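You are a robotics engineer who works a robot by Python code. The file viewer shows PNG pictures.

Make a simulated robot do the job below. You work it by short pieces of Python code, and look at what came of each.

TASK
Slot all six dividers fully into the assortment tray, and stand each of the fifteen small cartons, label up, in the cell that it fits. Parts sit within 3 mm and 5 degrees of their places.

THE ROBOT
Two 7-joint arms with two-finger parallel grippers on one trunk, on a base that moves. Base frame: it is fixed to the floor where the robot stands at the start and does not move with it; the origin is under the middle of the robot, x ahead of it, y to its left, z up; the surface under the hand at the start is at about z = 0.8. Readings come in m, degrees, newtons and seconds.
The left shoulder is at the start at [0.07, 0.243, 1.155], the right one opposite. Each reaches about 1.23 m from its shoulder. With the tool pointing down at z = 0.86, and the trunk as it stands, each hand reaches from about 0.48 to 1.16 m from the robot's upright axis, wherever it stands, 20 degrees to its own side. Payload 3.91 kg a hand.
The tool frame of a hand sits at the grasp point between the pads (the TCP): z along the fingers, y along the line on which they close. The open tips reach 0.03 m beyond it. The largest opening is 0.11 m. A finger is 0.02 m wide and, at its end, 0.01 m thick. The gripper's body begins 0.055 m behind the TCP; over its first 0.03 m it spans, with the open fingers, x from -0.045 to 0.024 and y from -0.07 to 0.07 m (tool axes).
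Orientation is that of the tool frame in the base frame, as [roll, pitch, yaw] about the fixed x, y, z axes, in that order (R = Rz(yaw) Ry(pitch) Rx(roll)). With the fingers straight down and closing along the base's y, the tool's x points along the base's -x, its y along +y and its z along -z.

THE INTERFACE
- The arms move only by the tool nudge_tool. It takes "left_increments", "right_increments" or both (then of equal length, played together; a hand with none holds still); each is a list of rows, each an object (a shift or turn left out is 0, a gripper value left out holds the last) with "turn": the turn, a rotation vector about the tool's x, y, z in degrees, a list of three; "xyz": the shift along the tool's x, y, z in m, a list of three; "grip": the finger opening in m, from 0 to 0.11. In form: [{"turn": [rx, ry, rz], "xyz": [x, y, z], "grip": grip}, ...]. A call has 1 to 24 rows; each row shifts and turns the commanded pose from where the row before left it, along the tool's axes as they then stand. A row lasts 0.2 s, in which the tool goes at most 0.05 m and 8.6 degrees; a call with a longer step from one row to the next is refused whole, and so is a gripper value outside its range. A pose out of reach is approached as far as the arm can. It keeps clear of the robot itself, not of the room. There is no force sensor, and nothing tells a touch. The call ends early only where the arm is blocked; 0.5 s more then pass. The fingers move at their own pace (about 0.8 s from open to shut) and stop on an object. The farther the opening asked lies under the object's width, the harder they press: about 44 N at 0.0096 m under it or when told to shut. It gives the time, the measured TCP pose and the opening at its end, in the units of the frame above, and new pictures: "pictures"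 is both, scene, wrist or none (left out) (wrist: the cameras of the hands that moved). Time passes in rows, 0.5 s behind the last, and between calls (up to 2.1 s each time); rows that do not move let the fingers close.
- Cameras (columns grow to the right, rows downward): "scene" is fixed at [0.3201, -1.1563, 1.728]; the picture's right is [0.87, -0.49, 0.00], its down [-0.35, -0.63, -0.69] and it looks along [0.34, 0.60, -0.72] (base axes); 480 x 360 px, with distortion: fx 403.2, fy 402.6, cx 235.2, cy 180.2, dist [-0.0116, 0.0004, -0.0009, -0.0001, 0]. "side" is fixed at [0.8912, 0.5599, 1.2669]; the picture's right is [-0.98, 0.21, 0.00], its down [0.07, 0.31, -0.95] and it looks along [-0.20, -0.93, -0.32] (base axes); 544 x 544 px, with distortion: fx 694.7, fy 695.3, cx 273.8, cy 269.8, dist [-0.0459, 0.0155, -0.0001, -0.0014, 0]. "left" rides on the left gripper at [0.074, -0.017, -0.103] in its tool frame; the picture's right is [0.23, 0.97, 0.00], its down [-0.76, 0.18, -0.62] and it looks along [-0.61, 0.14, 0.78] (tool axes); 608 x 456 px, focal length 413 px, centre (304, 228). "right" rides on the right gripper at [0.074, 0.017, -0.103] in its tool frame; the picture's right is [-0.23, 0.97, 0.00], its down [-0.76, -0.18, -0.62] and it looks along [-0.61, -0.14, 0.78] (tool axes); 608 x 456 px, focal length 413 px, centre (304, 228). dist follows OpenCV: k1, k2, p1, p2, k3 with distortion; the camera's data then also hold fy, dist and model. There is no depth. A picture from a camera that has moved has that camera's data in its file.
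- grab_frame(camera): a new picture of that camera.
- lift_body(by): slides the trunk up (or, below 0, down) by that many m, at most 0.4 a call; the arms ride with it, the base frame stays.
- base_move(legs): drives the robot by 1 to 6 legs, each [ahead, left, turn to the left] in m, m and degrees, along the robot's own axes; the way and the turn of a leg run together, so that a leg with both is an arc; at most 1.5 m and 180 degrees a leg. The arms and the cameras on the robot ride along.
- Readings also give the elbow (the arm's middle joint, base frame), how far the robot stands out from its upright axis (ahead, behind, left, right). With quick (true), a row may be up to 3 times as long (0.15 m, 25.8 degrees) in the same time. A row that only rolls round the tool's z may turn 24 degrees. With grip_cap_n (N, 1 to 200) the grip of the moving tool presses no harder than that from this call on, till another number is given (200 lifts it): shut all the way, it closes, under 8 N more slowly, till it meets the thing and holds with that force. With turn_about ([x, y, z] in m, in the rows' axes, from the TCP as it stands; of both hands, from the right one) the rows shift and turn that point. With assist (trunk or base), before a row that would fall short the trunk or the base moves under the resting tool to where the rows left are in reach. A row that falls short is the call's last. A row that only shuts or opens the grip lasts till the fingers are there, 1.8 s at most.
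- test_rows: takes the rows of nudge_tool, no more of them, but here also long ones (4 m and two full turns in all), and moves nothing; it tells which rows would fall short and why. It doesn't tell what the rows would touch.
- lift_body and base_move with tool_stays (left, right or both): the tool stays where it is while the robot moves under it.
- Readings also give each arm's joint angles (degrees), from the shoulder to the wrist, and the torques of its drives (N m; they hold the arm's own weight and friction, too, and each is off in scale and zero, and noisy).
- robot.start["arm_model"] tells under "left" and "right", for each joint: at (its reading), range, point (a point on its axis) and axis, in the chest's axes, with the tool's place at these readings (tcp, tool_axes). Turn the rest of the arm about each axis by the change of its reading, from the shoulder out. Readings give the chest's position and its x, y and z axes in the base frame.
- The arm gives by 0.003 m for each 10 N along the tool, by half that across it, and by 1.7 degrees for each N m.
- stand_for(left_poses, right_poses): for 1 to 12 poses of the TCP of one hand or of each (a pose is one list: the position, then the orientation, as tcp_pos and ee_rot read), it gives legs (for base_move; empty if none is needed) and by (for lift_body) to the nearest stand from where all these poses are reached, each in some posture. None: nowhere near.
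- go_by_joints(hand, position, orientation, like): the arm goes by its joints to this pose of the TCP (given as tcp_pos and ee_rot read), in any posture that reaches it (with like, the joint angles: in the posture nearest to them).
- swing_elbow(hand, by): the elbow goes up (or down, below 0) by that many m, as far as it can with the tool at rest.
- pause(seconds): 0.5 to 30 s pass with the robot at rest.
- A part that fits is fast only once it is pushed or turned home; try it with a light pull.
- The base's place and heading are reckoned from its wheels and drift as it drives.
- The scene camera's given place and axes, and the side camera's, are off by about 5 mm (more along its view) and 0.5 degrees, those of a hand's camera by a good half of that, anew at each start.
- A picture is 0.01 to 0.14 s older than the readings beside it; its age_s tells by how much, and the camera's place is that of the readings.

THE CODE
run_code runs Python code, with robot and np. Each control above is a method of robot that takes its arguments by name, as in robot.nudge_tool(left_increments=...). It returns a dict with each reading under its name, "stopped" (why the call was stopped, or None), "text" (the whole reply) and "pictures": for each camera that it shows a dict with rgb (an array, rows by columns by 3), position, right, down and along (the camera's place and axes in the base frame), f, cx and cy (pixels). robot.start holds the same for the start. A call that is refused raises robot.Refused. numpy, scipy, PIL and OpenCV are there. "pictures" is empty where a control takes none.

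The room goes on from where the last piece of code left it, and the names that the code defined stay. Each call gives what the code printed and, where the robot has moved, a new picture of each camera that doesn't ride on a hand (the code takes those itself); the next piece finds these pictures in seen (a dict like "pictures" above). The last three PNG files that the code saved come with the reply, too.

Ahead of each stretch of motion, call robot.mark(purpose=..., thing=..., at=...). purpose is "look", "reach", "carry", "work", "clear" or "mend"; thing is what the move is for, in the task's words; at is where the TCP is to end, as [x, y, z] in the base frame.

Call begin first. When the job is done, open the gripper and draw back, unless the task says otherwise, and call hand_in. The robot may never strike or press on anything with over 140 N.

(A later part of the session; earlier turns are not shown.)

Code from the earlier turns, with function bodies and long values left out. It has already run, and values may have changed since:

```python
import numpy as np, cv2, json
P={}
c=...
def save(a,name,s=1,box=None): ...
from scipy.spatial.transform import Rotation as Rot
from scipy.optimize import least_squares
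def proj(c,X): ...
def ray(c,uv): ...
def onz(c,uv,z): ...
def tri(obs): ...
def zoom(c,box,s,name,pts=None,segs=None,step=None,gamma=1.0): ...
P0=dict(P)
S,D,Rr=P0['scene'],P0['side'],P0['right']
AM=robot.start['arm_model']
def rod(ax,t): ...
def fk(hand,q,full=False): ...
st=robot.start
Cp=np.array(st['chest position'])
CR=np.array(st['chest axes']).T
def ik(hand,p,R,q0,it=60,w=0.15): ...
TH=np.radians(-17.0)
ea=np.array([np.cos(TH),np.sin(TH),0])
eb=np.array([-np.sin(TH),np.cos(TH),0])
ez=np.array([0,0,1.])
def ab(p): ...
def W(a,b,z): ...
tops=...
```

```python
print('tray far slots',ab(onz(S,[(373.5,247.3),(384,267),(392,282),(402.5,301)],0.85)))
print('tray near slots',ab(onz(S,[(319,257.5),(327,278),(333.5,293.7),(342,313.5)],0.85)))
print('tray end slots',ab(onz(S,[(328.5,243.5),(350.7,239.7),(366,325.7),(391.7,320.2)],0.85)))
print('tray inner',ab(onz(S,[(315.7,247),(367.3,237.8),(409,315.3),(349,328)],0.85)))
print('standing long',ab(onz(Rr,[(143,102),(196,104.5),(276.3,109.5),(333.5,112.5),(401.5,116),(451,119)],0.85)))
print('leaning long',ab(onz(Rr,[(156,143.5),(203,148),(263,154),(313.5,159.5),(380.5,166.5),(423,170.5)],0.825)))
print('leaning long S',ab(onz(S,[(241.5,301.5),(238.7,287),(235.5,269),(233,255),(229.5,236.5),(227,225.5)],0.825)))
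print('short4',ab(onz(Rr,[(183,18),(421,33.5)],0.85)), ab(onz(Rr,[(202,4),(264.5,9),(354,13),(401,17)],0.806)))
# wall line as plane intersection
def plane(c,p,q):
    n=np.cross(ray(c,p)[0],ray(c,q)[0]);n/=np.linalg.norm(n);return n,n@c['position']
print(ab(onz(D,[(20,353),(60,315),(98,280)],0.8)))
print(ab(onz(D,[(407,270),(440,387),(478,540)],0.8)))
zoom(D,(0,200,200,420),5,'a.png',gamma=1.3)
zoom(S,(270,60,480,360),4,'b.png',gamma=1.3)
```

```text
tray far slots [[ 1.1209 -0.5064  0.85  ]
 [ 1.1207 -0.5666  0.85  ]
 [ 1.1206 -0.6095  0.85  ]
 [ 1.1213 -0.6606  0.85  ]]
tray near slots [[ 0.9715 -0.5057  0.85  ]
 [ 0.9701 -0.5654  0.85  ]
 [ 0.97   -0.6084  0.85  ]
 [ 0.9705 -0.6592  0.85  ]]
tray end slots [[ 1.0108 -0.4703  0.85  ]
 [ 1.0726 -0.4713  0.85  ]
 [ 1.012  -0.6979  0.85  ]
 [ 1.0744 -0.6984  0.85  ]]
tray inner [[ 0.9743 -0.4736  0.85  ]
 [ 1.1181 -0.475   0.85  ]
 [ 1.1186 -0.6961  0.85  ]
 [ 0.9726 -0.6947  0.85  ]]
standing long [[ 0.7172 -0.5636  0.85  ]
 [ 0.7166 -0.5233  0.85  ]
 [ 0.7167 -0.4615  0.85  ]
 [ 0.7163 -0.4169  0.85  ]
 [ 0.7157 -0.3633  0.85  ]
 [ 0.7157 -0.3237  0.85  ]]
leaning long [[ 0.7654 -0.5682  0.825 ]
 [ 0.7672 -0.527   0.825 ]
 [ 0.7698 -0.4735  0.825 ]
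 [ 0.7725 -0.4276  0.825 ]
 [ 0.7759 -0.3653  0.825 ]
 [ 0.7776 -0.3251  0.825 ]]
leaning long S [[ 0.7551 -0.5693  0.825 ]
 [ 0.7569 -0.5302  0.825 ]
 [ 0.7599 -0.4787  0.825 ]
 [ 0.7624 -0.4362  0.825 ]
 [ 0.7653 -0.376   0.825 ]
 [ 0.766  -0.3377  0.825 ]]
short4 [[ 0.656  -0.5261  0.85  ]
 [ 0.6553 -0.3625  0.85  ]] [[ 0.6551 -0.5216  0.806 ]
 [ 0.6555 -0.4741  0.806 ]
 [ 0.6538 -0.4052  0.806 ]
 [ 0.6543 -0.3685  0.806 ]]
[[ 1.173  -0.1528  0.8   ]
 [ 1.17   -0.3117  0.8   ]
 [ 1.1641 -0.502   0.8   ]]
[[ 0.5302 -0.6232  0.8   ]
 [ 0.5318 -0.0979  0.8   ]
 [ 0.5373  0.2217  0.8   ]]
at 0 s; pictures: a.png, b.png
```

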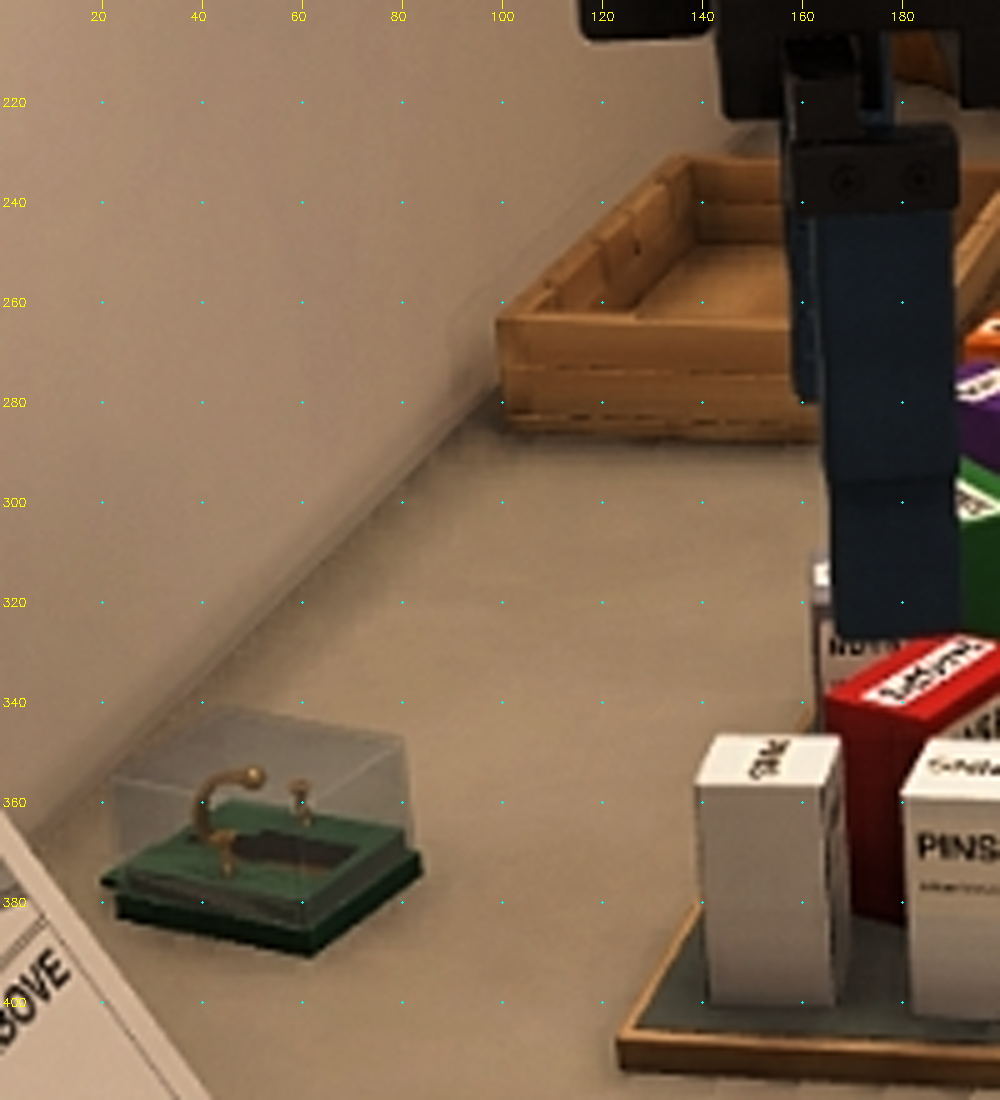

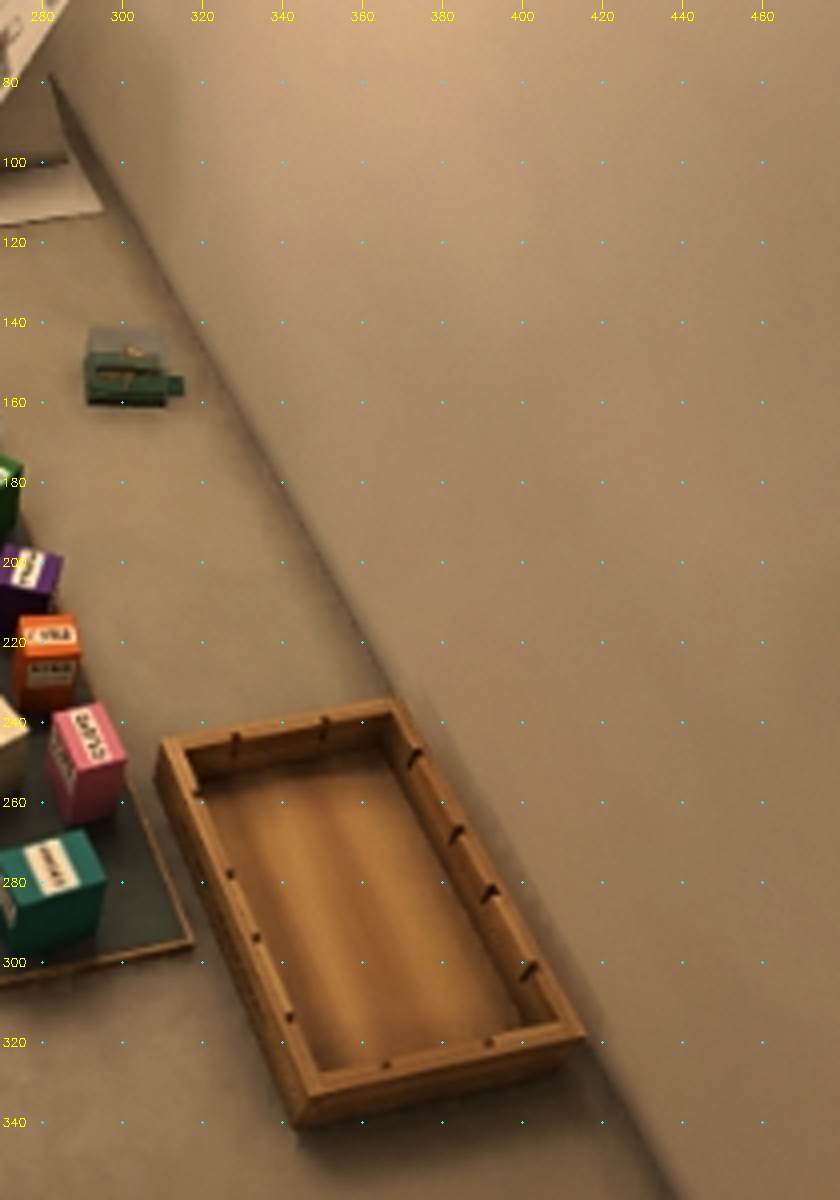

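```python
def Rtool(psi,tilt=0):
    # psi: direction of tool x in table frame (deg; 180 = toward robot, 90 = +b); tilt: fingers lean toward -a
    c,s=np.cos(np.radians(psi)),np.sin(np.radians(psi))
    x=c*ea+s*eb;z=-ez;R=np.stack([x,np.cross(z,x),z],1)
    return rod(eb,np.radians(tilt))@R
print(Rtool(90,40)[:,2]@ea)
poses={'rackL+':((0.71,-0.45,0.87),90,0),'rackL-':((0.71,-0.45,0.87),270,0),'rack1+':((0.565,-0.45,0.87),90,0),'rack1-':((0.565,-0.45,0.87),270,0),'rack1hi':((0.565,-0.45,0.98),270,0),
'trayL+':((1.075,-0.585,0.87),90,0),'trayL-':((1.075,-0.585,0.87),270,0),'far1':((1.10,-0.68,0.88),180,0),'far2':((1.10,-0.49,0.88),180,0),
'white':((0.91,-0.017,0.88),180,0),'white90':((0.91,-0.017,0.88),90,0),'tilt+':((0.77,-0.45,0.84),90,40),'tilt-':((0.77,-0.45,0.84),270,40)}
rg=np.array(AM['right']['range'])
def evalstand(a,b,phi,dz=0,verbose=True):
    hd=TH+np.radians(phi);Rb=rod(ez,hd);c=W(a,b,0)+Rb@np.array([0.012,-0.007,1.148+dz])
    for n,(p,psi,t) in poses.items():
        pc=Rb.T@(W(*p)-c);Rc=Rb.T@Rtool(psi,t)
        q0=np.array(st['right_joint angles']);q0[6]=np.clip(25+(psi-197)*s7,-150,150)
        q,e=ik('right',pc,Rc,q0)
        el=c+Rb@fk('right',q,True)[2][3]
        print(f'{n:8s}',np.round(q),round(e,4),'margin',round(np.minimum(q-rg[:,0],rg[:,1]-q).min()),'elbow',np.round(ab(el)[0],2))
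q=np.array(st['right_joint angles']);q2=q.copy();q2[6]+=10
s7=np.sign(Rot.from_matrix(fk('right',q2)[1]@fk('right',q)[1].T).as_rotvec()[2]);print(s7)
for s in [(0.12,-0.3,17),(0.08,-0.4,17),(0.0,-0.45,55)]:
    print(s);evalstand(*s)
L=[list(W(*p))+list(Rot.from_matrix(Rtool(psi,t)).as_euler('xyz',degrees=True)) for p,psi,t in list(poses.values())[:12]]
print(robot.stand_for(right_poses=[[float(x) for x in l] for l in L])['text'])
```

```text
-0.6427876096865393
-1.0
(0.12, -0.3, 17)
rackL+   [-46. 126.  24. 136.  89. -53. 171.] 0.0189 margin 1 elbow [ 0.64 -0.84  1.36]
rackL-   [-45. 127.  23. 136.  89. -52.  -5.] 0.0 margin 8 elbow [ 0.64 -0.84  1.37]
rack1+   [  15.   60.  -26.  143.   69. -112.  171.] 0.0793 margin 1 elbow [ 0.5  -0.92  0.89]
rack1-   [ 48.  74. -63. 143.  73. -93.   3.] 0.0979 margin 1 elbow [ 0.55 -0.96  1.04]
rack1hi  [-26. 120.  23. 143.  98. -64.   2.] 0.1268 margin 1 elbow [ 0.54 -0.91  1.39]
trayL+   [-59. 132.  27.  84. 119. -57. 122.] 0.0 margin 7 elbow [ 0.7  -0.79  1.32]
trayL-   [-60. 131.  29.  84. 118. -58. -57.] 0.0 margin 6 elbow [ 0.7  -0.79  1.31]
far1     [-59. 128.  27.  77. 120. -60.  23.] 0.0 margin 7 elbow [ 0.68 -0.82  1.3 ]
far2     [-64. 138.  35.  80. 119. -60.  38.] 0.0 margin 2 elbow [ 0.73 -0.73  1.31]
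white    [-65. 146.  58.  91. 108. -62.  82.] 0.2693 margin 1 elbow [ 0.75 -0.65  1.33]
white90  [-65. 146.  57.  91. 108. -62. 171.] 0.2669 margin 1 elbow [ 0.75 -0.65  1.33]
tilt+    [-60. 134.  27. 110. 139. -71. 135.] 0.0 margin 6 elbow [ 0.71 -0.77  1.32]
tilt-    [-61. 132.  30. 110. 136. -72. -43.] 0.0 margin 5 elbow [ 0.7  -0.78  1.31]
(0.08, -0.4, 17)
rackL+   [-50. 145.  26. 128.  99. -43. 171.] 0.0311 margin 1 elbow [ 0.65 -0.79  1.42]
rackL-   [-55. 138.  35. 128.  95. -52.  -2.] 0.0 margin 9 elbow [ 0.66 -0.84  1.37]
rack1+   [-65. 130.  51. 143.  81. -67. 171.] 0.1415 margin 1 elbow [ 0.66 -0.89  1.29]
rack1-   [-55. 139.  36. 143.  82. -52.  20.] 0.016 margin 1 elbow [ 0.67 -0.83  1.37]
rack1hi  [-43. 134.  41. 143. 101. -59.  10.] 0.0296 margin 1 elbow [ 0.61 -0.88  1.42]
trayL+   [-65. 140.  33.  77. 123. -58. 125.] 0.0055 margin 1 elbow [ 0.7  -0.81  1.31]
trayL-   [-65. 140.  34.  77. 122. -59. -55.] 0.0102 margin 1 elbow [ 0.7  -0.81  1.31]
far1     [-65. 136.  32.  72. 123. -61.  26.] 0.0041 margin 1 elbow [ 0.69 -0.85  1.3 ]
far2     [-65. 146.  36.  71. 126. -60.  37.] 0.0628 margin 1 elbow [ 0.71 -0.76  1.32]
white    [-65. 146.  60.  83. 110. -63.  81.] 0.4 margin 1 elbow [ 0.71 -0.75  1.33]
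white90  [-65. 146.  59.  83. 111. -63. 171.] 0.3998 margin 1 elbow [ 0.71 -0.75  1.33]
tilt+    [-65. 143.  34. 102. 144. -71. 136.] 0.0064 margin 1 elbow [ 0.71 -0.78  1.32]
tilt-    [-65. 143.  35. 102. 144. -71. -43.] 0.0118 margin 1 elbow [ 0.71 -0.79  1.32]
(0.0, -0.45, 55)
rackL+   [ -38.   61.   41.  133.   73. -105.  167.] 0.0 margin 5 elbow [ 0.56 -0.91  0.94]
rackL-   [ -44.   63.   44.  133.   74. -101.  -12.] 0.0 margin 11 elbow [ 0.57 -0.92  0.97]
rack1+   [ -33.   49.   36.  143.   68. -114.  171.] 0.0545 margin 1 elbow [ 0.5  -0.9   0.85]
rack1-   [ -48.   59.   42.  143.   72. -103.    1.] 0.0676 margin 1 elbow [ 0.54 -0.94  0.96]
rack1hi  [ -46.   65.   59.  143.   91. -110.    7.] 0.0769 margin 1 elbow [ 0.58 -0.93  1.  ]
trayL+   [-28.  74.  35.  81.  75. -95. 127.] 0.0 margin 20 elbow [ 0.66 -0.86  1.03]
trayL-   [-29.  75.  36.  81.  76. -94. -53.] 0.0 margin 21 elbow [ 0.66 -0.86  1.03]
far1     [-32.  72.  45.  74.  72. -97.  27.] 0.0 margin 18 elbow [ 0.64 -0.87  1.02]
far2     [ 15.  86. -19.  77.  87. -85.  43.] 0.0 margin 30 elbow [ 0.71 -0.8   1.11]
white    [-64. 136.  34.  80. 120. -60.  73.] 0.0 margin 2 elbow [ 0.75 -0.43  1.31]
white90  [-61. 140.  26.  80. 126. -56. 160.] 0.0 margin 5 elbow [ 0.74 -0.41  1.33]
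tilt+    [ -42.   75.   33.  108.  113. -102.  156.] 0.0 margin 13 elbow [ 0.64 -0.88  1.04]
tilt-    [ -39.   74.   31.  108.  112. -104.  -23.] 0.0 margin 11 elbow [ 0.64 -0.88  1.03]
legs: [[0.375, 0.075, 0.0]]
by: 0.0
at 0 s; pictures: scene, side
```

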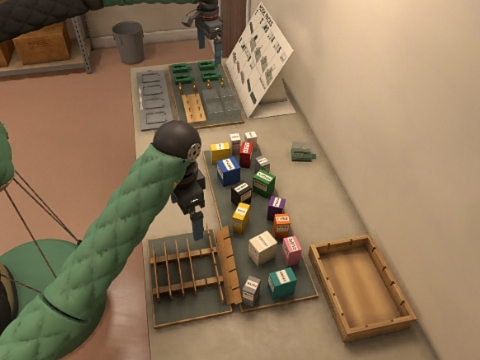

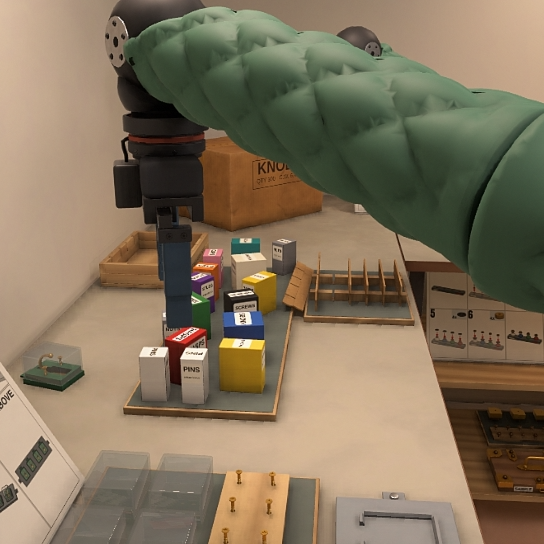

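```python
# geometric evaluation: for each stand, elbow at horizontal swivel
def evalstand(a,b,phi,dz=0,verbose=True):
    hd=TH+np.radians(phi);Rb=rod(ez,hd);c=W(a,b,0)+Rb@np.array([0.012,-0.007,1.148+dz]);out=[]
    for n,(p,psi,t) in poses.items():
        pc=Rb.T@(W(*p)-c);Rc=Rb.T@Rtool(psi,t)
        q0=np.array([80,45,-80,100,88,-90,np.clip(25-(psi-197),-150,150)])
        q,e=ik('right',pc,Rc,q0,it=30,w=0.05)
        el=c+Rb@fk('right',q,True)[2][3]
        mg=np.minimum(q-rg[:,0],rg[:,1]-q).min()
        out.append((mg if e<1e-3 else -e*1000))
        if verbose: print(f'{n:8s}',np.round(q),round(e,4),'margin',round(mg),'elbow',np.round(ab(el)[0],2))
    return out
res=[]
for a in [0.05,0.1,0.15,0.2]:
    for b in [-0.3,-0.2,-0.1,0,0.05]:
        o=evalstand(a,b,17,0,False);print(a,b,np.round(o))
```

```text
0.05 -0.3 [  7.  17. -30. -16. -27.  28.  28.  28.  27.  26.   9.  14.  13.]
0.05 -0.2 [ 17.  17. -20. -20. -31.  29.  29.  28.  27.  26.  10.  11.  10.]
0.05 -0.1 [19. 19.  2.  2. -4. 29. 29. 28. 28. 26. 12.  8.  8.]
0.05 0 [23. 23.  7.  7.  6. 29. 29. 27. 28. 26. 16.  6.  5.]
0.05 0.05 [26. 26. 10. 10.  9. 29. 29. -9. 28. 27. 19.  5.  4.]
0.1 -0.3 [  3.  11. -68. -76. -87.  28.  28.  28.  27.  26.   3.  16.  15.]
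0.1 -0.2 [ 10.  10. -83. -83. -93.  29.  29.  29.  28.  26.   4.  13.  13.]
0.1 -0.1 [ 13.  13. -52. -52. -62.  30.  30.  29.  28.  26.   7.  10.  10.]
0.1 0 [17. 17.  2.  2.  1. 30. 30. 29. 29. 26. 11.  8.  8.]
0.1 0.05 [20. 20.  6.  6.  5. 30. 30. 29. 29. 27. 14.  7.  7.]
0.15 -0.3 [ -13.    5. -117. -138. -147.   29.   29.   29.   27.   26.  -16.   15.   17.]
0.15 -0.2 [   4.    4. -149. -149. -156.   30.   30.   29.   28.   26.  -12.   15.   15.]
0.15 -0.1 [   7.    7. -113. -113. -120.   31.   31.   30.   29.   26.    1.   12.   12.]
0.15 0 [ 12.  12. -40. -40. -50.  31.  31.  30.  29.  26.   6.  10.  10.]
0.15 0.05 [15. 15.  2.  2. -6. 32. 32. 30. 30. 27. 10.  9.  9.]
0.2 -0.3 [ -32.  -22. -170. -202. -209.   29.   29.   29.   27.   25.  -35.   12.   20.]
0.2 -0.2 [ -26.  -26. -220. -220. -222.   30.   30.   30.   28.   25.  -34.   17.   17.]
0.2 -0.1 [   1.    1. -176. -177. -178.   32.   32.   31.   29.   26.  -23.   15.   15.]
0.2 0 [  7.   7. -90. -90. -97.  33.  33.  31.  30.  26.   1.  13.  13.]
0.2 0.05 [ 10.  10. -38. -38. -48.  33.  33.  31.  31.  25.   5.  12.  12.]
at 0 s; pictures: none, as the robot has not moved
```

```python
print(list(poses))
for dz in [0.15,0.22]:
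  for a in [0.08,0.12,0.16]:
    for b in [-0.2,-0.1,-0.03]:
        o=evalstand(a,b,17,dz,False);print(dz,a,b,np.round(o))
evalstand(0.11,-0.06,17,0.2)
```

```text
['rackL+', 'rackL-', 'rack1+', 'rack1-', 'rack1hi', 'trayL+', 'trayL-', 'far1', 'far2', 'white', 'white90', 'tilt+', 'tilt-']
0.15 0.08 -0.2 [ 14.  19.   2.   3. -43.  40.  40.  39.  38.  33.   9.  21.  21.]
0.15 0.08 -0.1 [ 21.  21.   6.   6. -13.  41.  41.  40.  39.  34.  11.  20.  19.]
0.15 0.08 -0.03 [24. 24.  9.  9.  3. 41. 41. 36. 39. 35. 14. 19. 19.]
0.15 0.12 -0.2 [ 11.  14. -17. -18. -93.  41.  41.  40.  38.  33.   4.  23.  22.]
0.15 0.12 -0.1 [ 16.  16.   2.   2. -61.  42.  42.  41.  39.  34.   7.  22.  21.]
0.15 0.12 -0.03 [ 19.  19.   5.   5. -17.  43.  43.  41.  40.  34.  10.  21.  21.]
0.15 0.16 -0.2 [   8.   10.  -57.  -61. -145.   41.   42.   42.   39.   32.   -2.   25.   25.]
0.15 0.16 -0.1 [  12.   12.  -29.  -29. -109.   43.   43.   43.   40.   33.    3.   24.   24.]
0.15 0.16 -0.03 [ 15.  15.   2.   2. -60.  44.  44.  43.  41.  34.   6.  23.  23.]
0.22 0.08 -0.2 [14. 23.  1.  9. -3. 44. 45. 44. 42. 37. 11. 25. 24.]
0.22 0.08 -0.1 [24. 25. 11. 11.  3. 46. 46. 40. 43. 38. 13. 24. 24.]
0.22 0.08 -0.03 [28. 28. 14. 14.  7. 46. 46. 26. 44. 39. 15. 23. 23.]
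0.22 0.12 -0.2 [ 10.  19. -16.   5. -50.  46.  46.  45.  43.  36.   6.  27.  26.]
0.22 0.12 -0.1 [ 21.  21.   7.   7. -19.  47.  47.  46.  44.  37.   8.  26.  26.]
0.22 0.12 -0.03 [24. 24. 11. 11.  3. 48. 48. 42. 45. 38. 11. 26. 26.]
0.22 0.16 -0.2 [  7.  15. -33.   2. -96.  47.  47.  47.  44.  36.   2.  29.  28.]
0.22 0.16 -0.1 [ 17.  17.   4.   4. -63.  48.  48.  48.  45.  37.   4.  28.  28.]
0.22 0.16 -0.03 [ 20.  20.   8.   8. -17.  49.  49.  48.  46.  38.   7.  28.  28.]
rackL+   [ 53.  89. -90. 122.  68. -59. 146.] 0.0 margin 22 elbow [ 0.44 -0.78  1.33]
rackL-   [ 53.  89. -90. 122.  68. -59. -34.] 0.0 margin 22 elbow [ 0.44 -0.78  1.33]
rack1+   [ 49.  97. -98. 136.  54. -54. 157.] 0.0 margin 8 elbow [ 0.38 -0.8   1.37]
rack1-   [ 47.  97. -97. 136.  54. -54. -23.] 0.0 margin 8 elbow [ 0.38 -0.8   1.37]
rack1hi  [ 56. 106. -92. 143.  67. -62. -31.] 0.0 margin 1 elbow [ 0.31 -0.81  1.41]
trayL+   [ 62.  65. -82.  63.  88. -69. 104.] 0.0 margin 46 elbow [ 0.61 -0.66  1.24]
trayL-   [ 62.  65. -82.  63.  88. -69. -76.] 0.0 margin 46 elbow [ 0.61 -0.66  1.24]
far1     [ 63.  63. -81.  47.  92. -71.   0.] 0.0 margin 44 elbow [ 0.63 -0.64  1.23]
far2     [ 64.  60. -82.  64.  85. -72.  21.] 0.0 margin 43 elbow [ 0.64 -0.62  1.23]
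white    [ 67.  41. -88.  95.  72. -78.  72.] 0.0 margin 37 elbow [ 0.73 -0.47  1.18]
white90  [ 64.  41. -85.  95.  70. -80. 162.] 0.0 margin 10 elbow [ 0.72 -0.47  1.17]
tilt+    [ 57.  73. -90.  95. 102. -91. 126.] 0.0 margin 24 elbow [ 0.55 -0.71  1.25]
tilt-    [ 56.  73. -90.  95. 102. -91. -54.] 0.0 margin 24 elbow [ 0.55 -0.71  1.25]
at 0 s; pictures: none, as the robot has not moved
```

```python
pts=np.array([(10,630),(50,606),(110,597),(160,603),(200,617),(266,745),(255,785),(225,830),(190,862)])/2.5
for z in [0.1,0.2,0.3,0.4,0.5]:
    X=onz(S,pts,z)
    r=least_squares(lambda v:np.hypot(X[:,0]-v[0],X[:,1]-v[1])-v[2],[0,0,0.3])
    print(z,r.x,np.abs(r.fun).max(),ab(X)[:,0].max())
print(W(0.10,-0.05,0))
```

```text
0.1 [-0.0667 -0.0008  0.3313] 0.012146834055868916 0.27064671861862266
0.2 [-0.043  -0.0718  0.3109] 0.011400710082298371 0.2935911802854559
0.3 [-0.0192 -0.1428  0.2906] 0.01065459255532114 0.31653564195228917
0.4 [ 0.0045 -0.2137  0.2702] 0.009908475058828636 0.3394801036191225
0.5 [ 0.0283 -0.2847  0.2499] 0.009162352705628707 0.3624245652859557
[ 0.081  -0.0771  0.    ]
at 0 s; pictures: none, as the robot has not moved
```

```python
import pickle
V={}   # views of the right hand camera
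last={}
def upd(r):
    global last
    last=r; return r
def tcp(r=None):
    r=r or last
    return np.array(r['right_tcp_pos']),Rot.from_euler('xyz',r['right_ee_rot'],degrees=True).as_matrix()
def snap(name):
    r=upd(robot.grab_frame(camera='right'));c=dict(r['pictures']['right']);c['p'],c['R']=tcp(r);c['open']=r['right_opening'];V[name]=c
    return c
def show(r=None):
    r=r or last;p,R=tcp(r);x=R[:,0]
    print('t',r['clock'],'stopped',r['stopped'],'abz',ab(p)[0],'psi',round(np.degrees(np.arctan2(x@eb,x@ea))%360,2),'zaxis',ab(R[:,2])[0],'open',r['right_opening'],'q',r['right_joint angles'],'elbow',np.round(ab(np.array(r['right_elbow']))[0],2))
snap('s0')
robot.mark(purpose='reach',thing='dividers',at=[0.584,-0.697,1.236])
r=upd(robot.lift_body(by=0.18));show()
snap('s1')
r=upd(robot.base_move(legs=[[0.081,-0.077,0]]));print(r['text'])
c=snap('v0');show()
save(c['rgb'],'a.png',2)
```

```text
Traceback (most recent call last):
  File "code11", line 17, in <module>
    snap('s0')
    ~~~~^^^^^^
  File "code11", line 12, in snap
    r=upd(robot.grab_frame(camera='right'));c=dict(r['pictures']['right']);c['p'],c['R']=tcp(r);c['open']=r['right_opening'];V[name]=c
                                                                                         ~~~^^^
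  File "code11", line 10, in tcp
    return np.array(r['right_tcp_pos']),Rot.from_euler('xyz',r['right_ee_rot'],degrees=True).as_matrix()
                    ~^^^^^^^^^^^^^^^^^
KeyError: 'right_tcp_pos'
at 0 s; pictures: none, as the robot has not moved
```

```python
print(last.keys(), last['text'])
last=robot.start
def snap(name):
    r=robot.grab_frame(camera='right');c=dict(r['pictures']['right']);c['p'],c['R']=tcp();c['open']=last['right_opening'];V[name]=c
    return c
c=snap('s0')
print(c['R'].T@(c['position']-c['p']),c['R'].T@np.stack([c['right'],c['down'],c['along']],1))
robot.mark(purpose='reach',thing='dividers',at=[0.584,-0.697,1.236])
r=upd(robot.lift_body(by=0.18));show()
snap('s1')
r=upd(robot.base_move(legs=[[0.081,-0.077,0]]));print(r['text'])
c=snap('v0');show()
print(c['R'].T@(c['position']-c['p']),c['R'].T@np.stack([c['right'],c['down'],c['along']],1))
save(c['rgb'],'a.png',2)
```

```text
dict_keys(['stopped', 'text', 'taken', 'pictures']) taken
[ 0.0731  0.0184 -0.1022] [[-0.2284 -0.7594 -0.6093]
 [ 0.9736 -0.1798 -0.141 ]
 [-0.0024 -0.6254  0.7802]]
t 2.7 stopped None abz [ 0.6629 -0.4451  1.235 ] psi 196.9 zaxis [-0.0038  0.0007 -1.    ] open 0.11 q [-12.3, 74.7, 35.4, 121.9, 88.2, -116.7, 25.1] elbow [ 0.3  -0.72  1.21]
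clock: 4.7
left_tcp_pos: [0.9428, -0.1024, 1.2526]
left_ee_rot: [179.7, -0.2, -180.0]
left_opening: 0.1102
left_joint angles: [90.3, 20.1, -77.3, 82.6, -91.7, 102.5, -117.8]
left_joint torques: [54.87, 3.33, 18.3, 0.76, 0.33, 0.35, 0.48]
left_elbow: [0.6726, 0.3171, 1.3412]
right_tcp_pos: [0.5854, -0.6984, 1.2339]
right_ee_rot: [179.9, -0.3, 179.9]
right_opening: 0.11
right_joint angles: [-12.3, 74.6, 35.5, 121.9, 88.2, -116.8, 25.1]
right_joint torques: [17.31, 34.05, 11.1, 2.15, 0.21, -0.46, -0.14]
right_elbow: [0.1567, -0.8472, 1.2053]
trunk travel left (down, up): [-0.778, 0.162]
robot x, y, heading: [0.0842, -0.0762, -0.2]
stands out: [0.922, 0.27, 0.478, 0.864]
chest position: [0.0927, -0.0841, 1.3325]
chest axes: [[1.0, -0.0003, -0.0091], [0.0003, 1.0, 0.0049], [0.0091, -0.0049, 0.9999]]
t 4.7 stopped None abz [ 0.764  -0.4967  1.2339] psi 196.9 zaxis [-0.0055  0.0001 -1.    ] open 0.11 q [-12.3, 74.6, 35.5, 121.9, 88.2, -116.8, 25.1] elbow [ 0.4  -0.76  1.21]
[ 0.0744  0.0175 -0.1014] [[-0.2281 -0.76   -0.6085]
 [ 0.9736 -0.1786 -0.1417]
 [-0.0009 -0.6248  0.7807]]
at 5 s; pictures: scene, side, a.png
```

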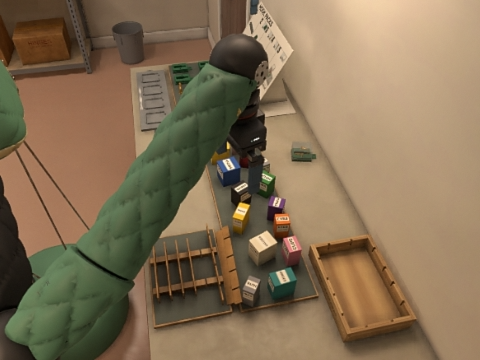

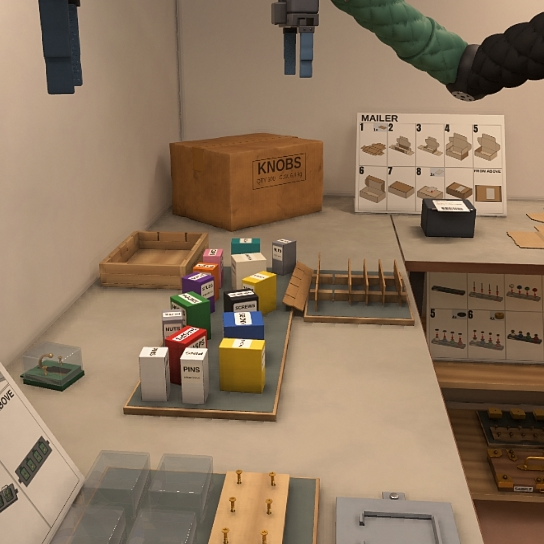

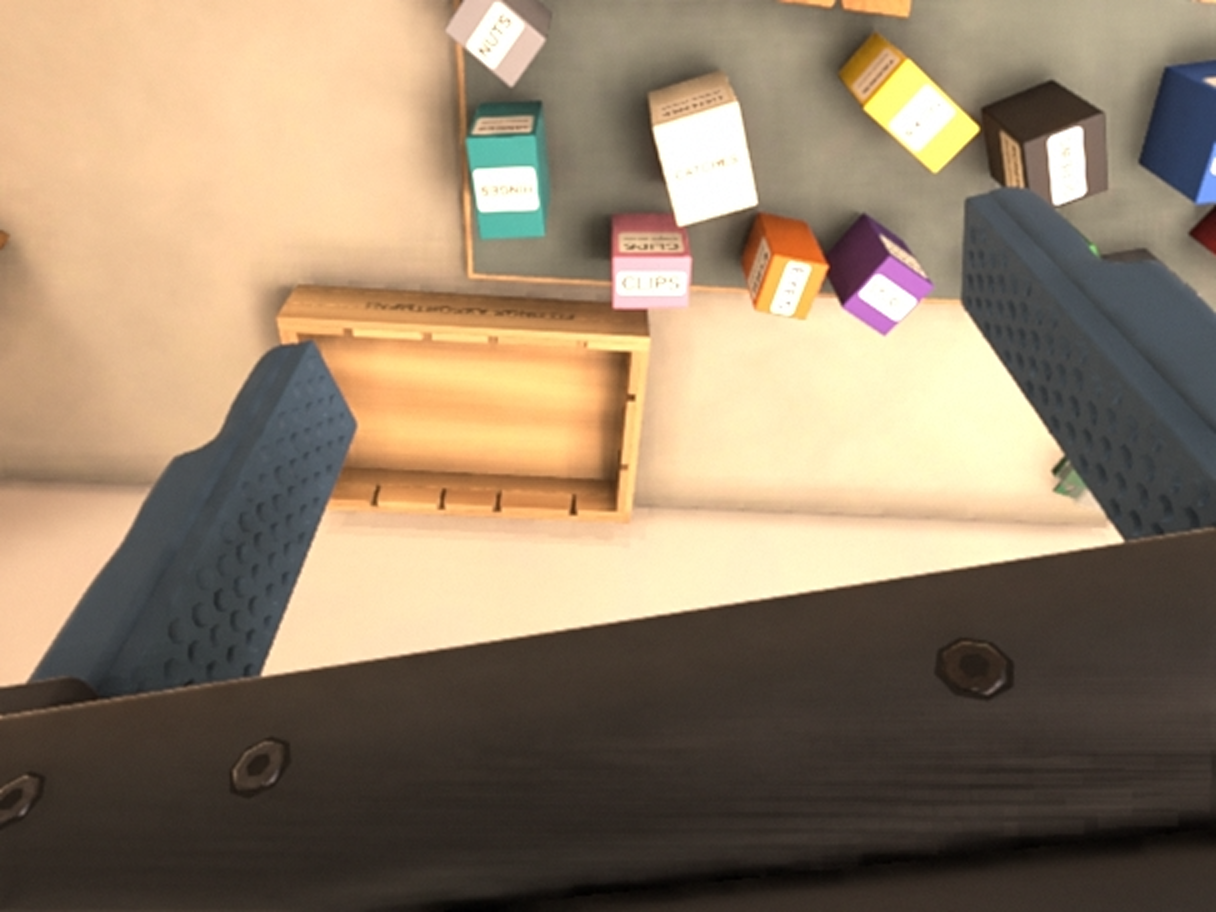

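```python
P1={k:dict(v) for k,v in seen.items()}
def chest(r=None):
    r=r or last
    return np.array(r['chest position']),np.array(r['chest axes']).T
def ikw(p,R,q0,**k):
    cp,cr=chest(); 
    pm,Rm=tcp(); pf,Rf=fk('right',last['right_joint angles'])
    Rb=Rm@Rf.T; off=pm-Rb@pf
    q,e=ik('right',Rb.T@(p-off),Rb.T@R,q0,**k)
    return q,e,ab(off+Rb@fk('right',q,True)[2][3])[0]
for q0 in ([20,70,-20,125,88,-100,-30],[50,70,-60,125,88,-90,-30],[70,70,-80,125,88,-80,-30],[30,60,-40,125,88,-100,-30]):
    print(*ikw(W(0.715,-0.445,1.0),Rtool(270),q0,it=30,w=0.0))
r1=robot.grab_frame(camera='right')['pictures']['right'];print(r1['position'],V['v0']['position'],np.abs(r1['rgb'].astype(int)-V['v0']['rgb']).mean())
zoom(P1['side'],(90,215,220,300),9,'a.png')
zoom(V['v0'],(130,130,340,270),6,'b.png',gamma=1.6)
```

```text
[ -0.3442 107.0641 -28.9654 128.8999  84.7905 -56.3856 -36.7525] 2.6058060066652335e-16 [ 0.4377 -0.7546  1.4692]
[ 40.9166  97.9491 -62.43   128.9029  80.4963 -69.399  -38.6361] 2.5677304136981306e-16 [ 0.396  -0.7855  1.3714]
[ 64.6574  97.0127 -84.1466 128.9053  79.3586 -72.7794 -39.271 ] 1.6460823220921926e-16 [ 0.3862 -0.7896  1.3444]
[ 11.1048 102.5427 -36.9801 128.9006  82.9042 -62.1053 -37.4697] 2.5393461601957365e-16 [ 0.4187 -0.7711  1.4276]
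[ 0.5116 -0.6809  1.3357] [ 0.5116 -0.6809  1.3357] 11.163975934903046
at 5 s; pictures: a.png, b.png
```

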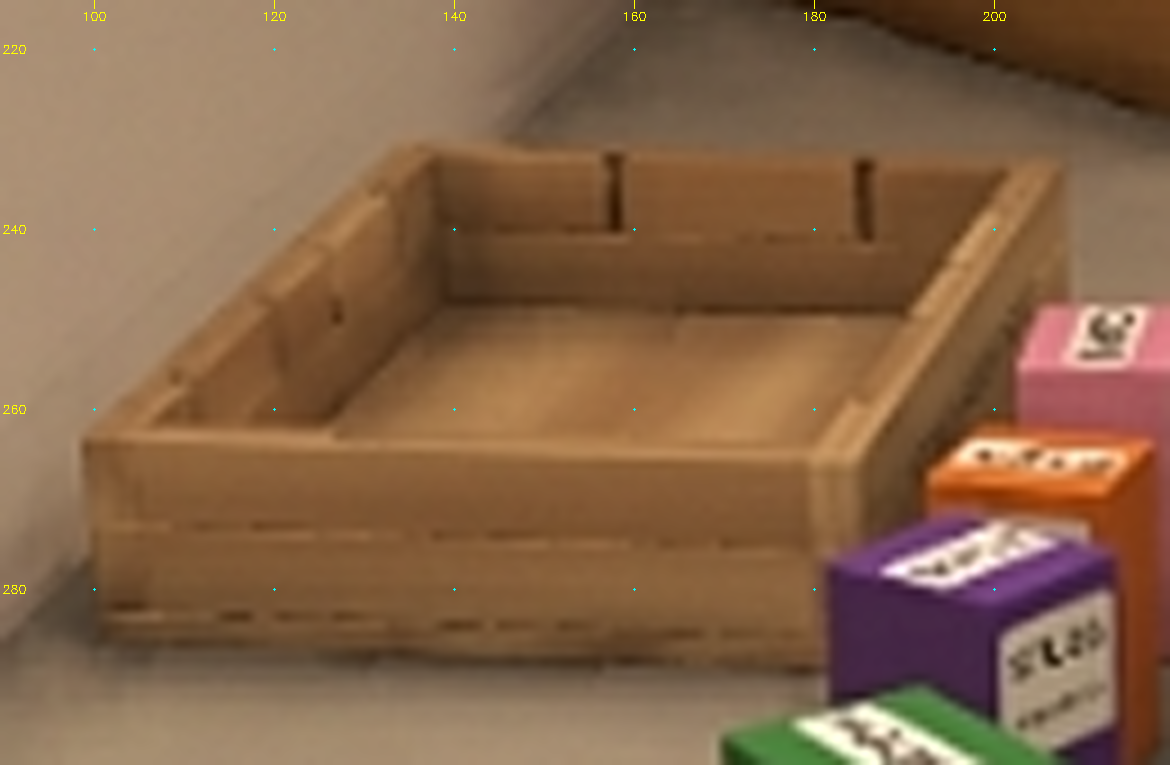

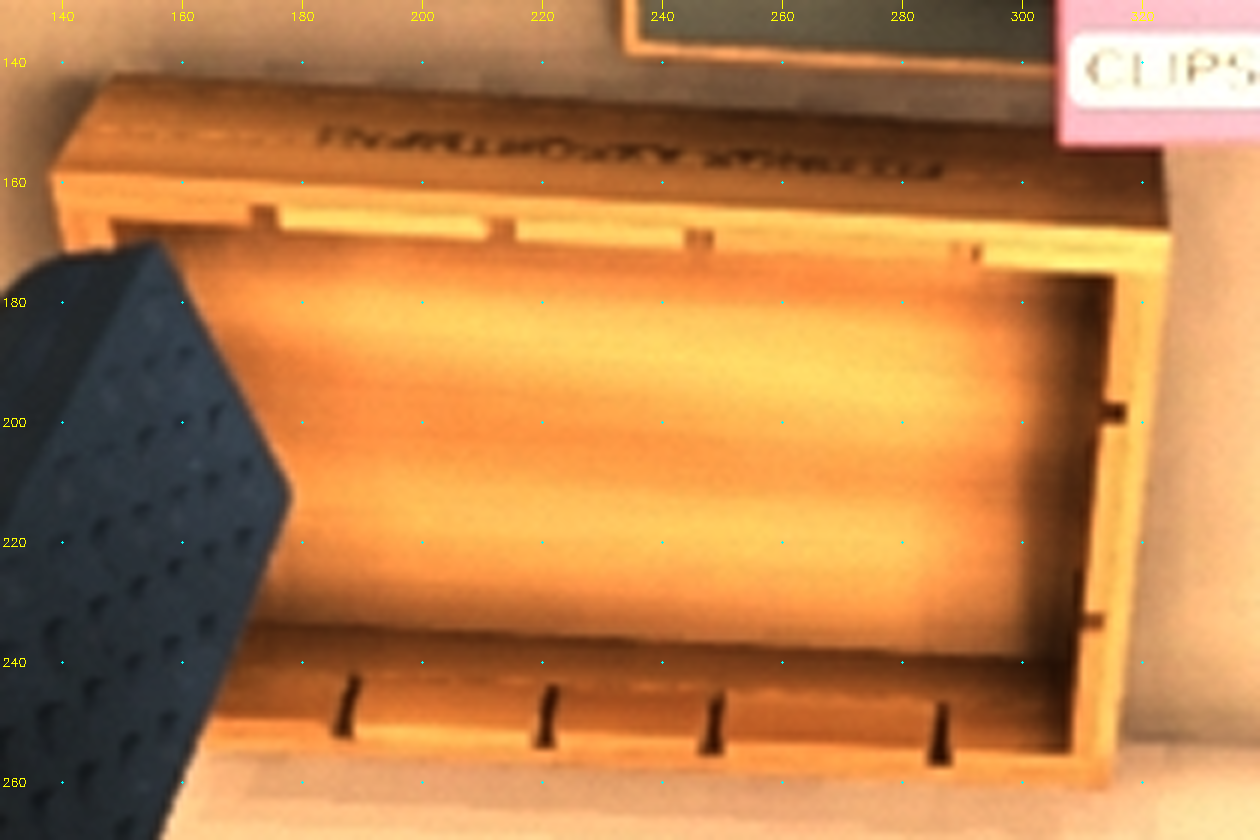

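```python
def eul(R): return [float(x) for x in Rot.from_matrix(R).as_euler('xyz',degrees=True)]
def fl(p): return [float(x) for x in p]
V['v0b']=dict(V['v0'],rgb=r1['rgb'])
p=W(0.715,-0.45,1.02);R=Rtool(270)
q,e,el=ikw(p,R,[78,95,-92,128,80,-78,-39],it=30,w=0);print(q,el)
robot.mark(purpose='reach',thing='long divider in the rack',at=fl(W(0.715,-0.445,0.86)))
r=upd(robot.go_by_joints(hand='right',position=fl(p),orientation=eul(R),like=fl(q)));show()
cmd=[p.copy(),R.copy()]
c=snap('v1');save(c['rgb'],'a.png',2)
c2=robot.grab_frame(camera='right')['pictures']['right'];print(c['rgb'].mean(),c2['rgb'].mean())
save(c2['rgb'],'b.png',2)
print(c['R'].T@(c['position']-c['p']),c['R'].T@np.stack([c['right'],c['down'],c['along']],1))
```

```text
[ 77.0566  98.0957 -93.1592 129.3248  80.5492 -76.1584 -40.6242] [ 0.3726 -0.793   1.3354]
t 11.5 stopped None abz [ 0.7153 -0.4502  1.02  ] psi 270.0 zaxis [-0.0052  0.0017 -1.    ] open 0.11 q [60.1, 98.7, -76.0, 129.3, 83.2, -75.0, -40.9] elbow [ 0.36 -0.79  1.35]
109.00599944213604 119.08287886657433
[ 0.0734  0.0174 -0.1019] [[-0.2279 -0.7609 -0.6076]
 [ 0.9737 -0.1777 -0.1426]
 [ 0.0005 -0.624   0.7813]]
at 11 s; pictures: scene, side, a.png, b.png
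```

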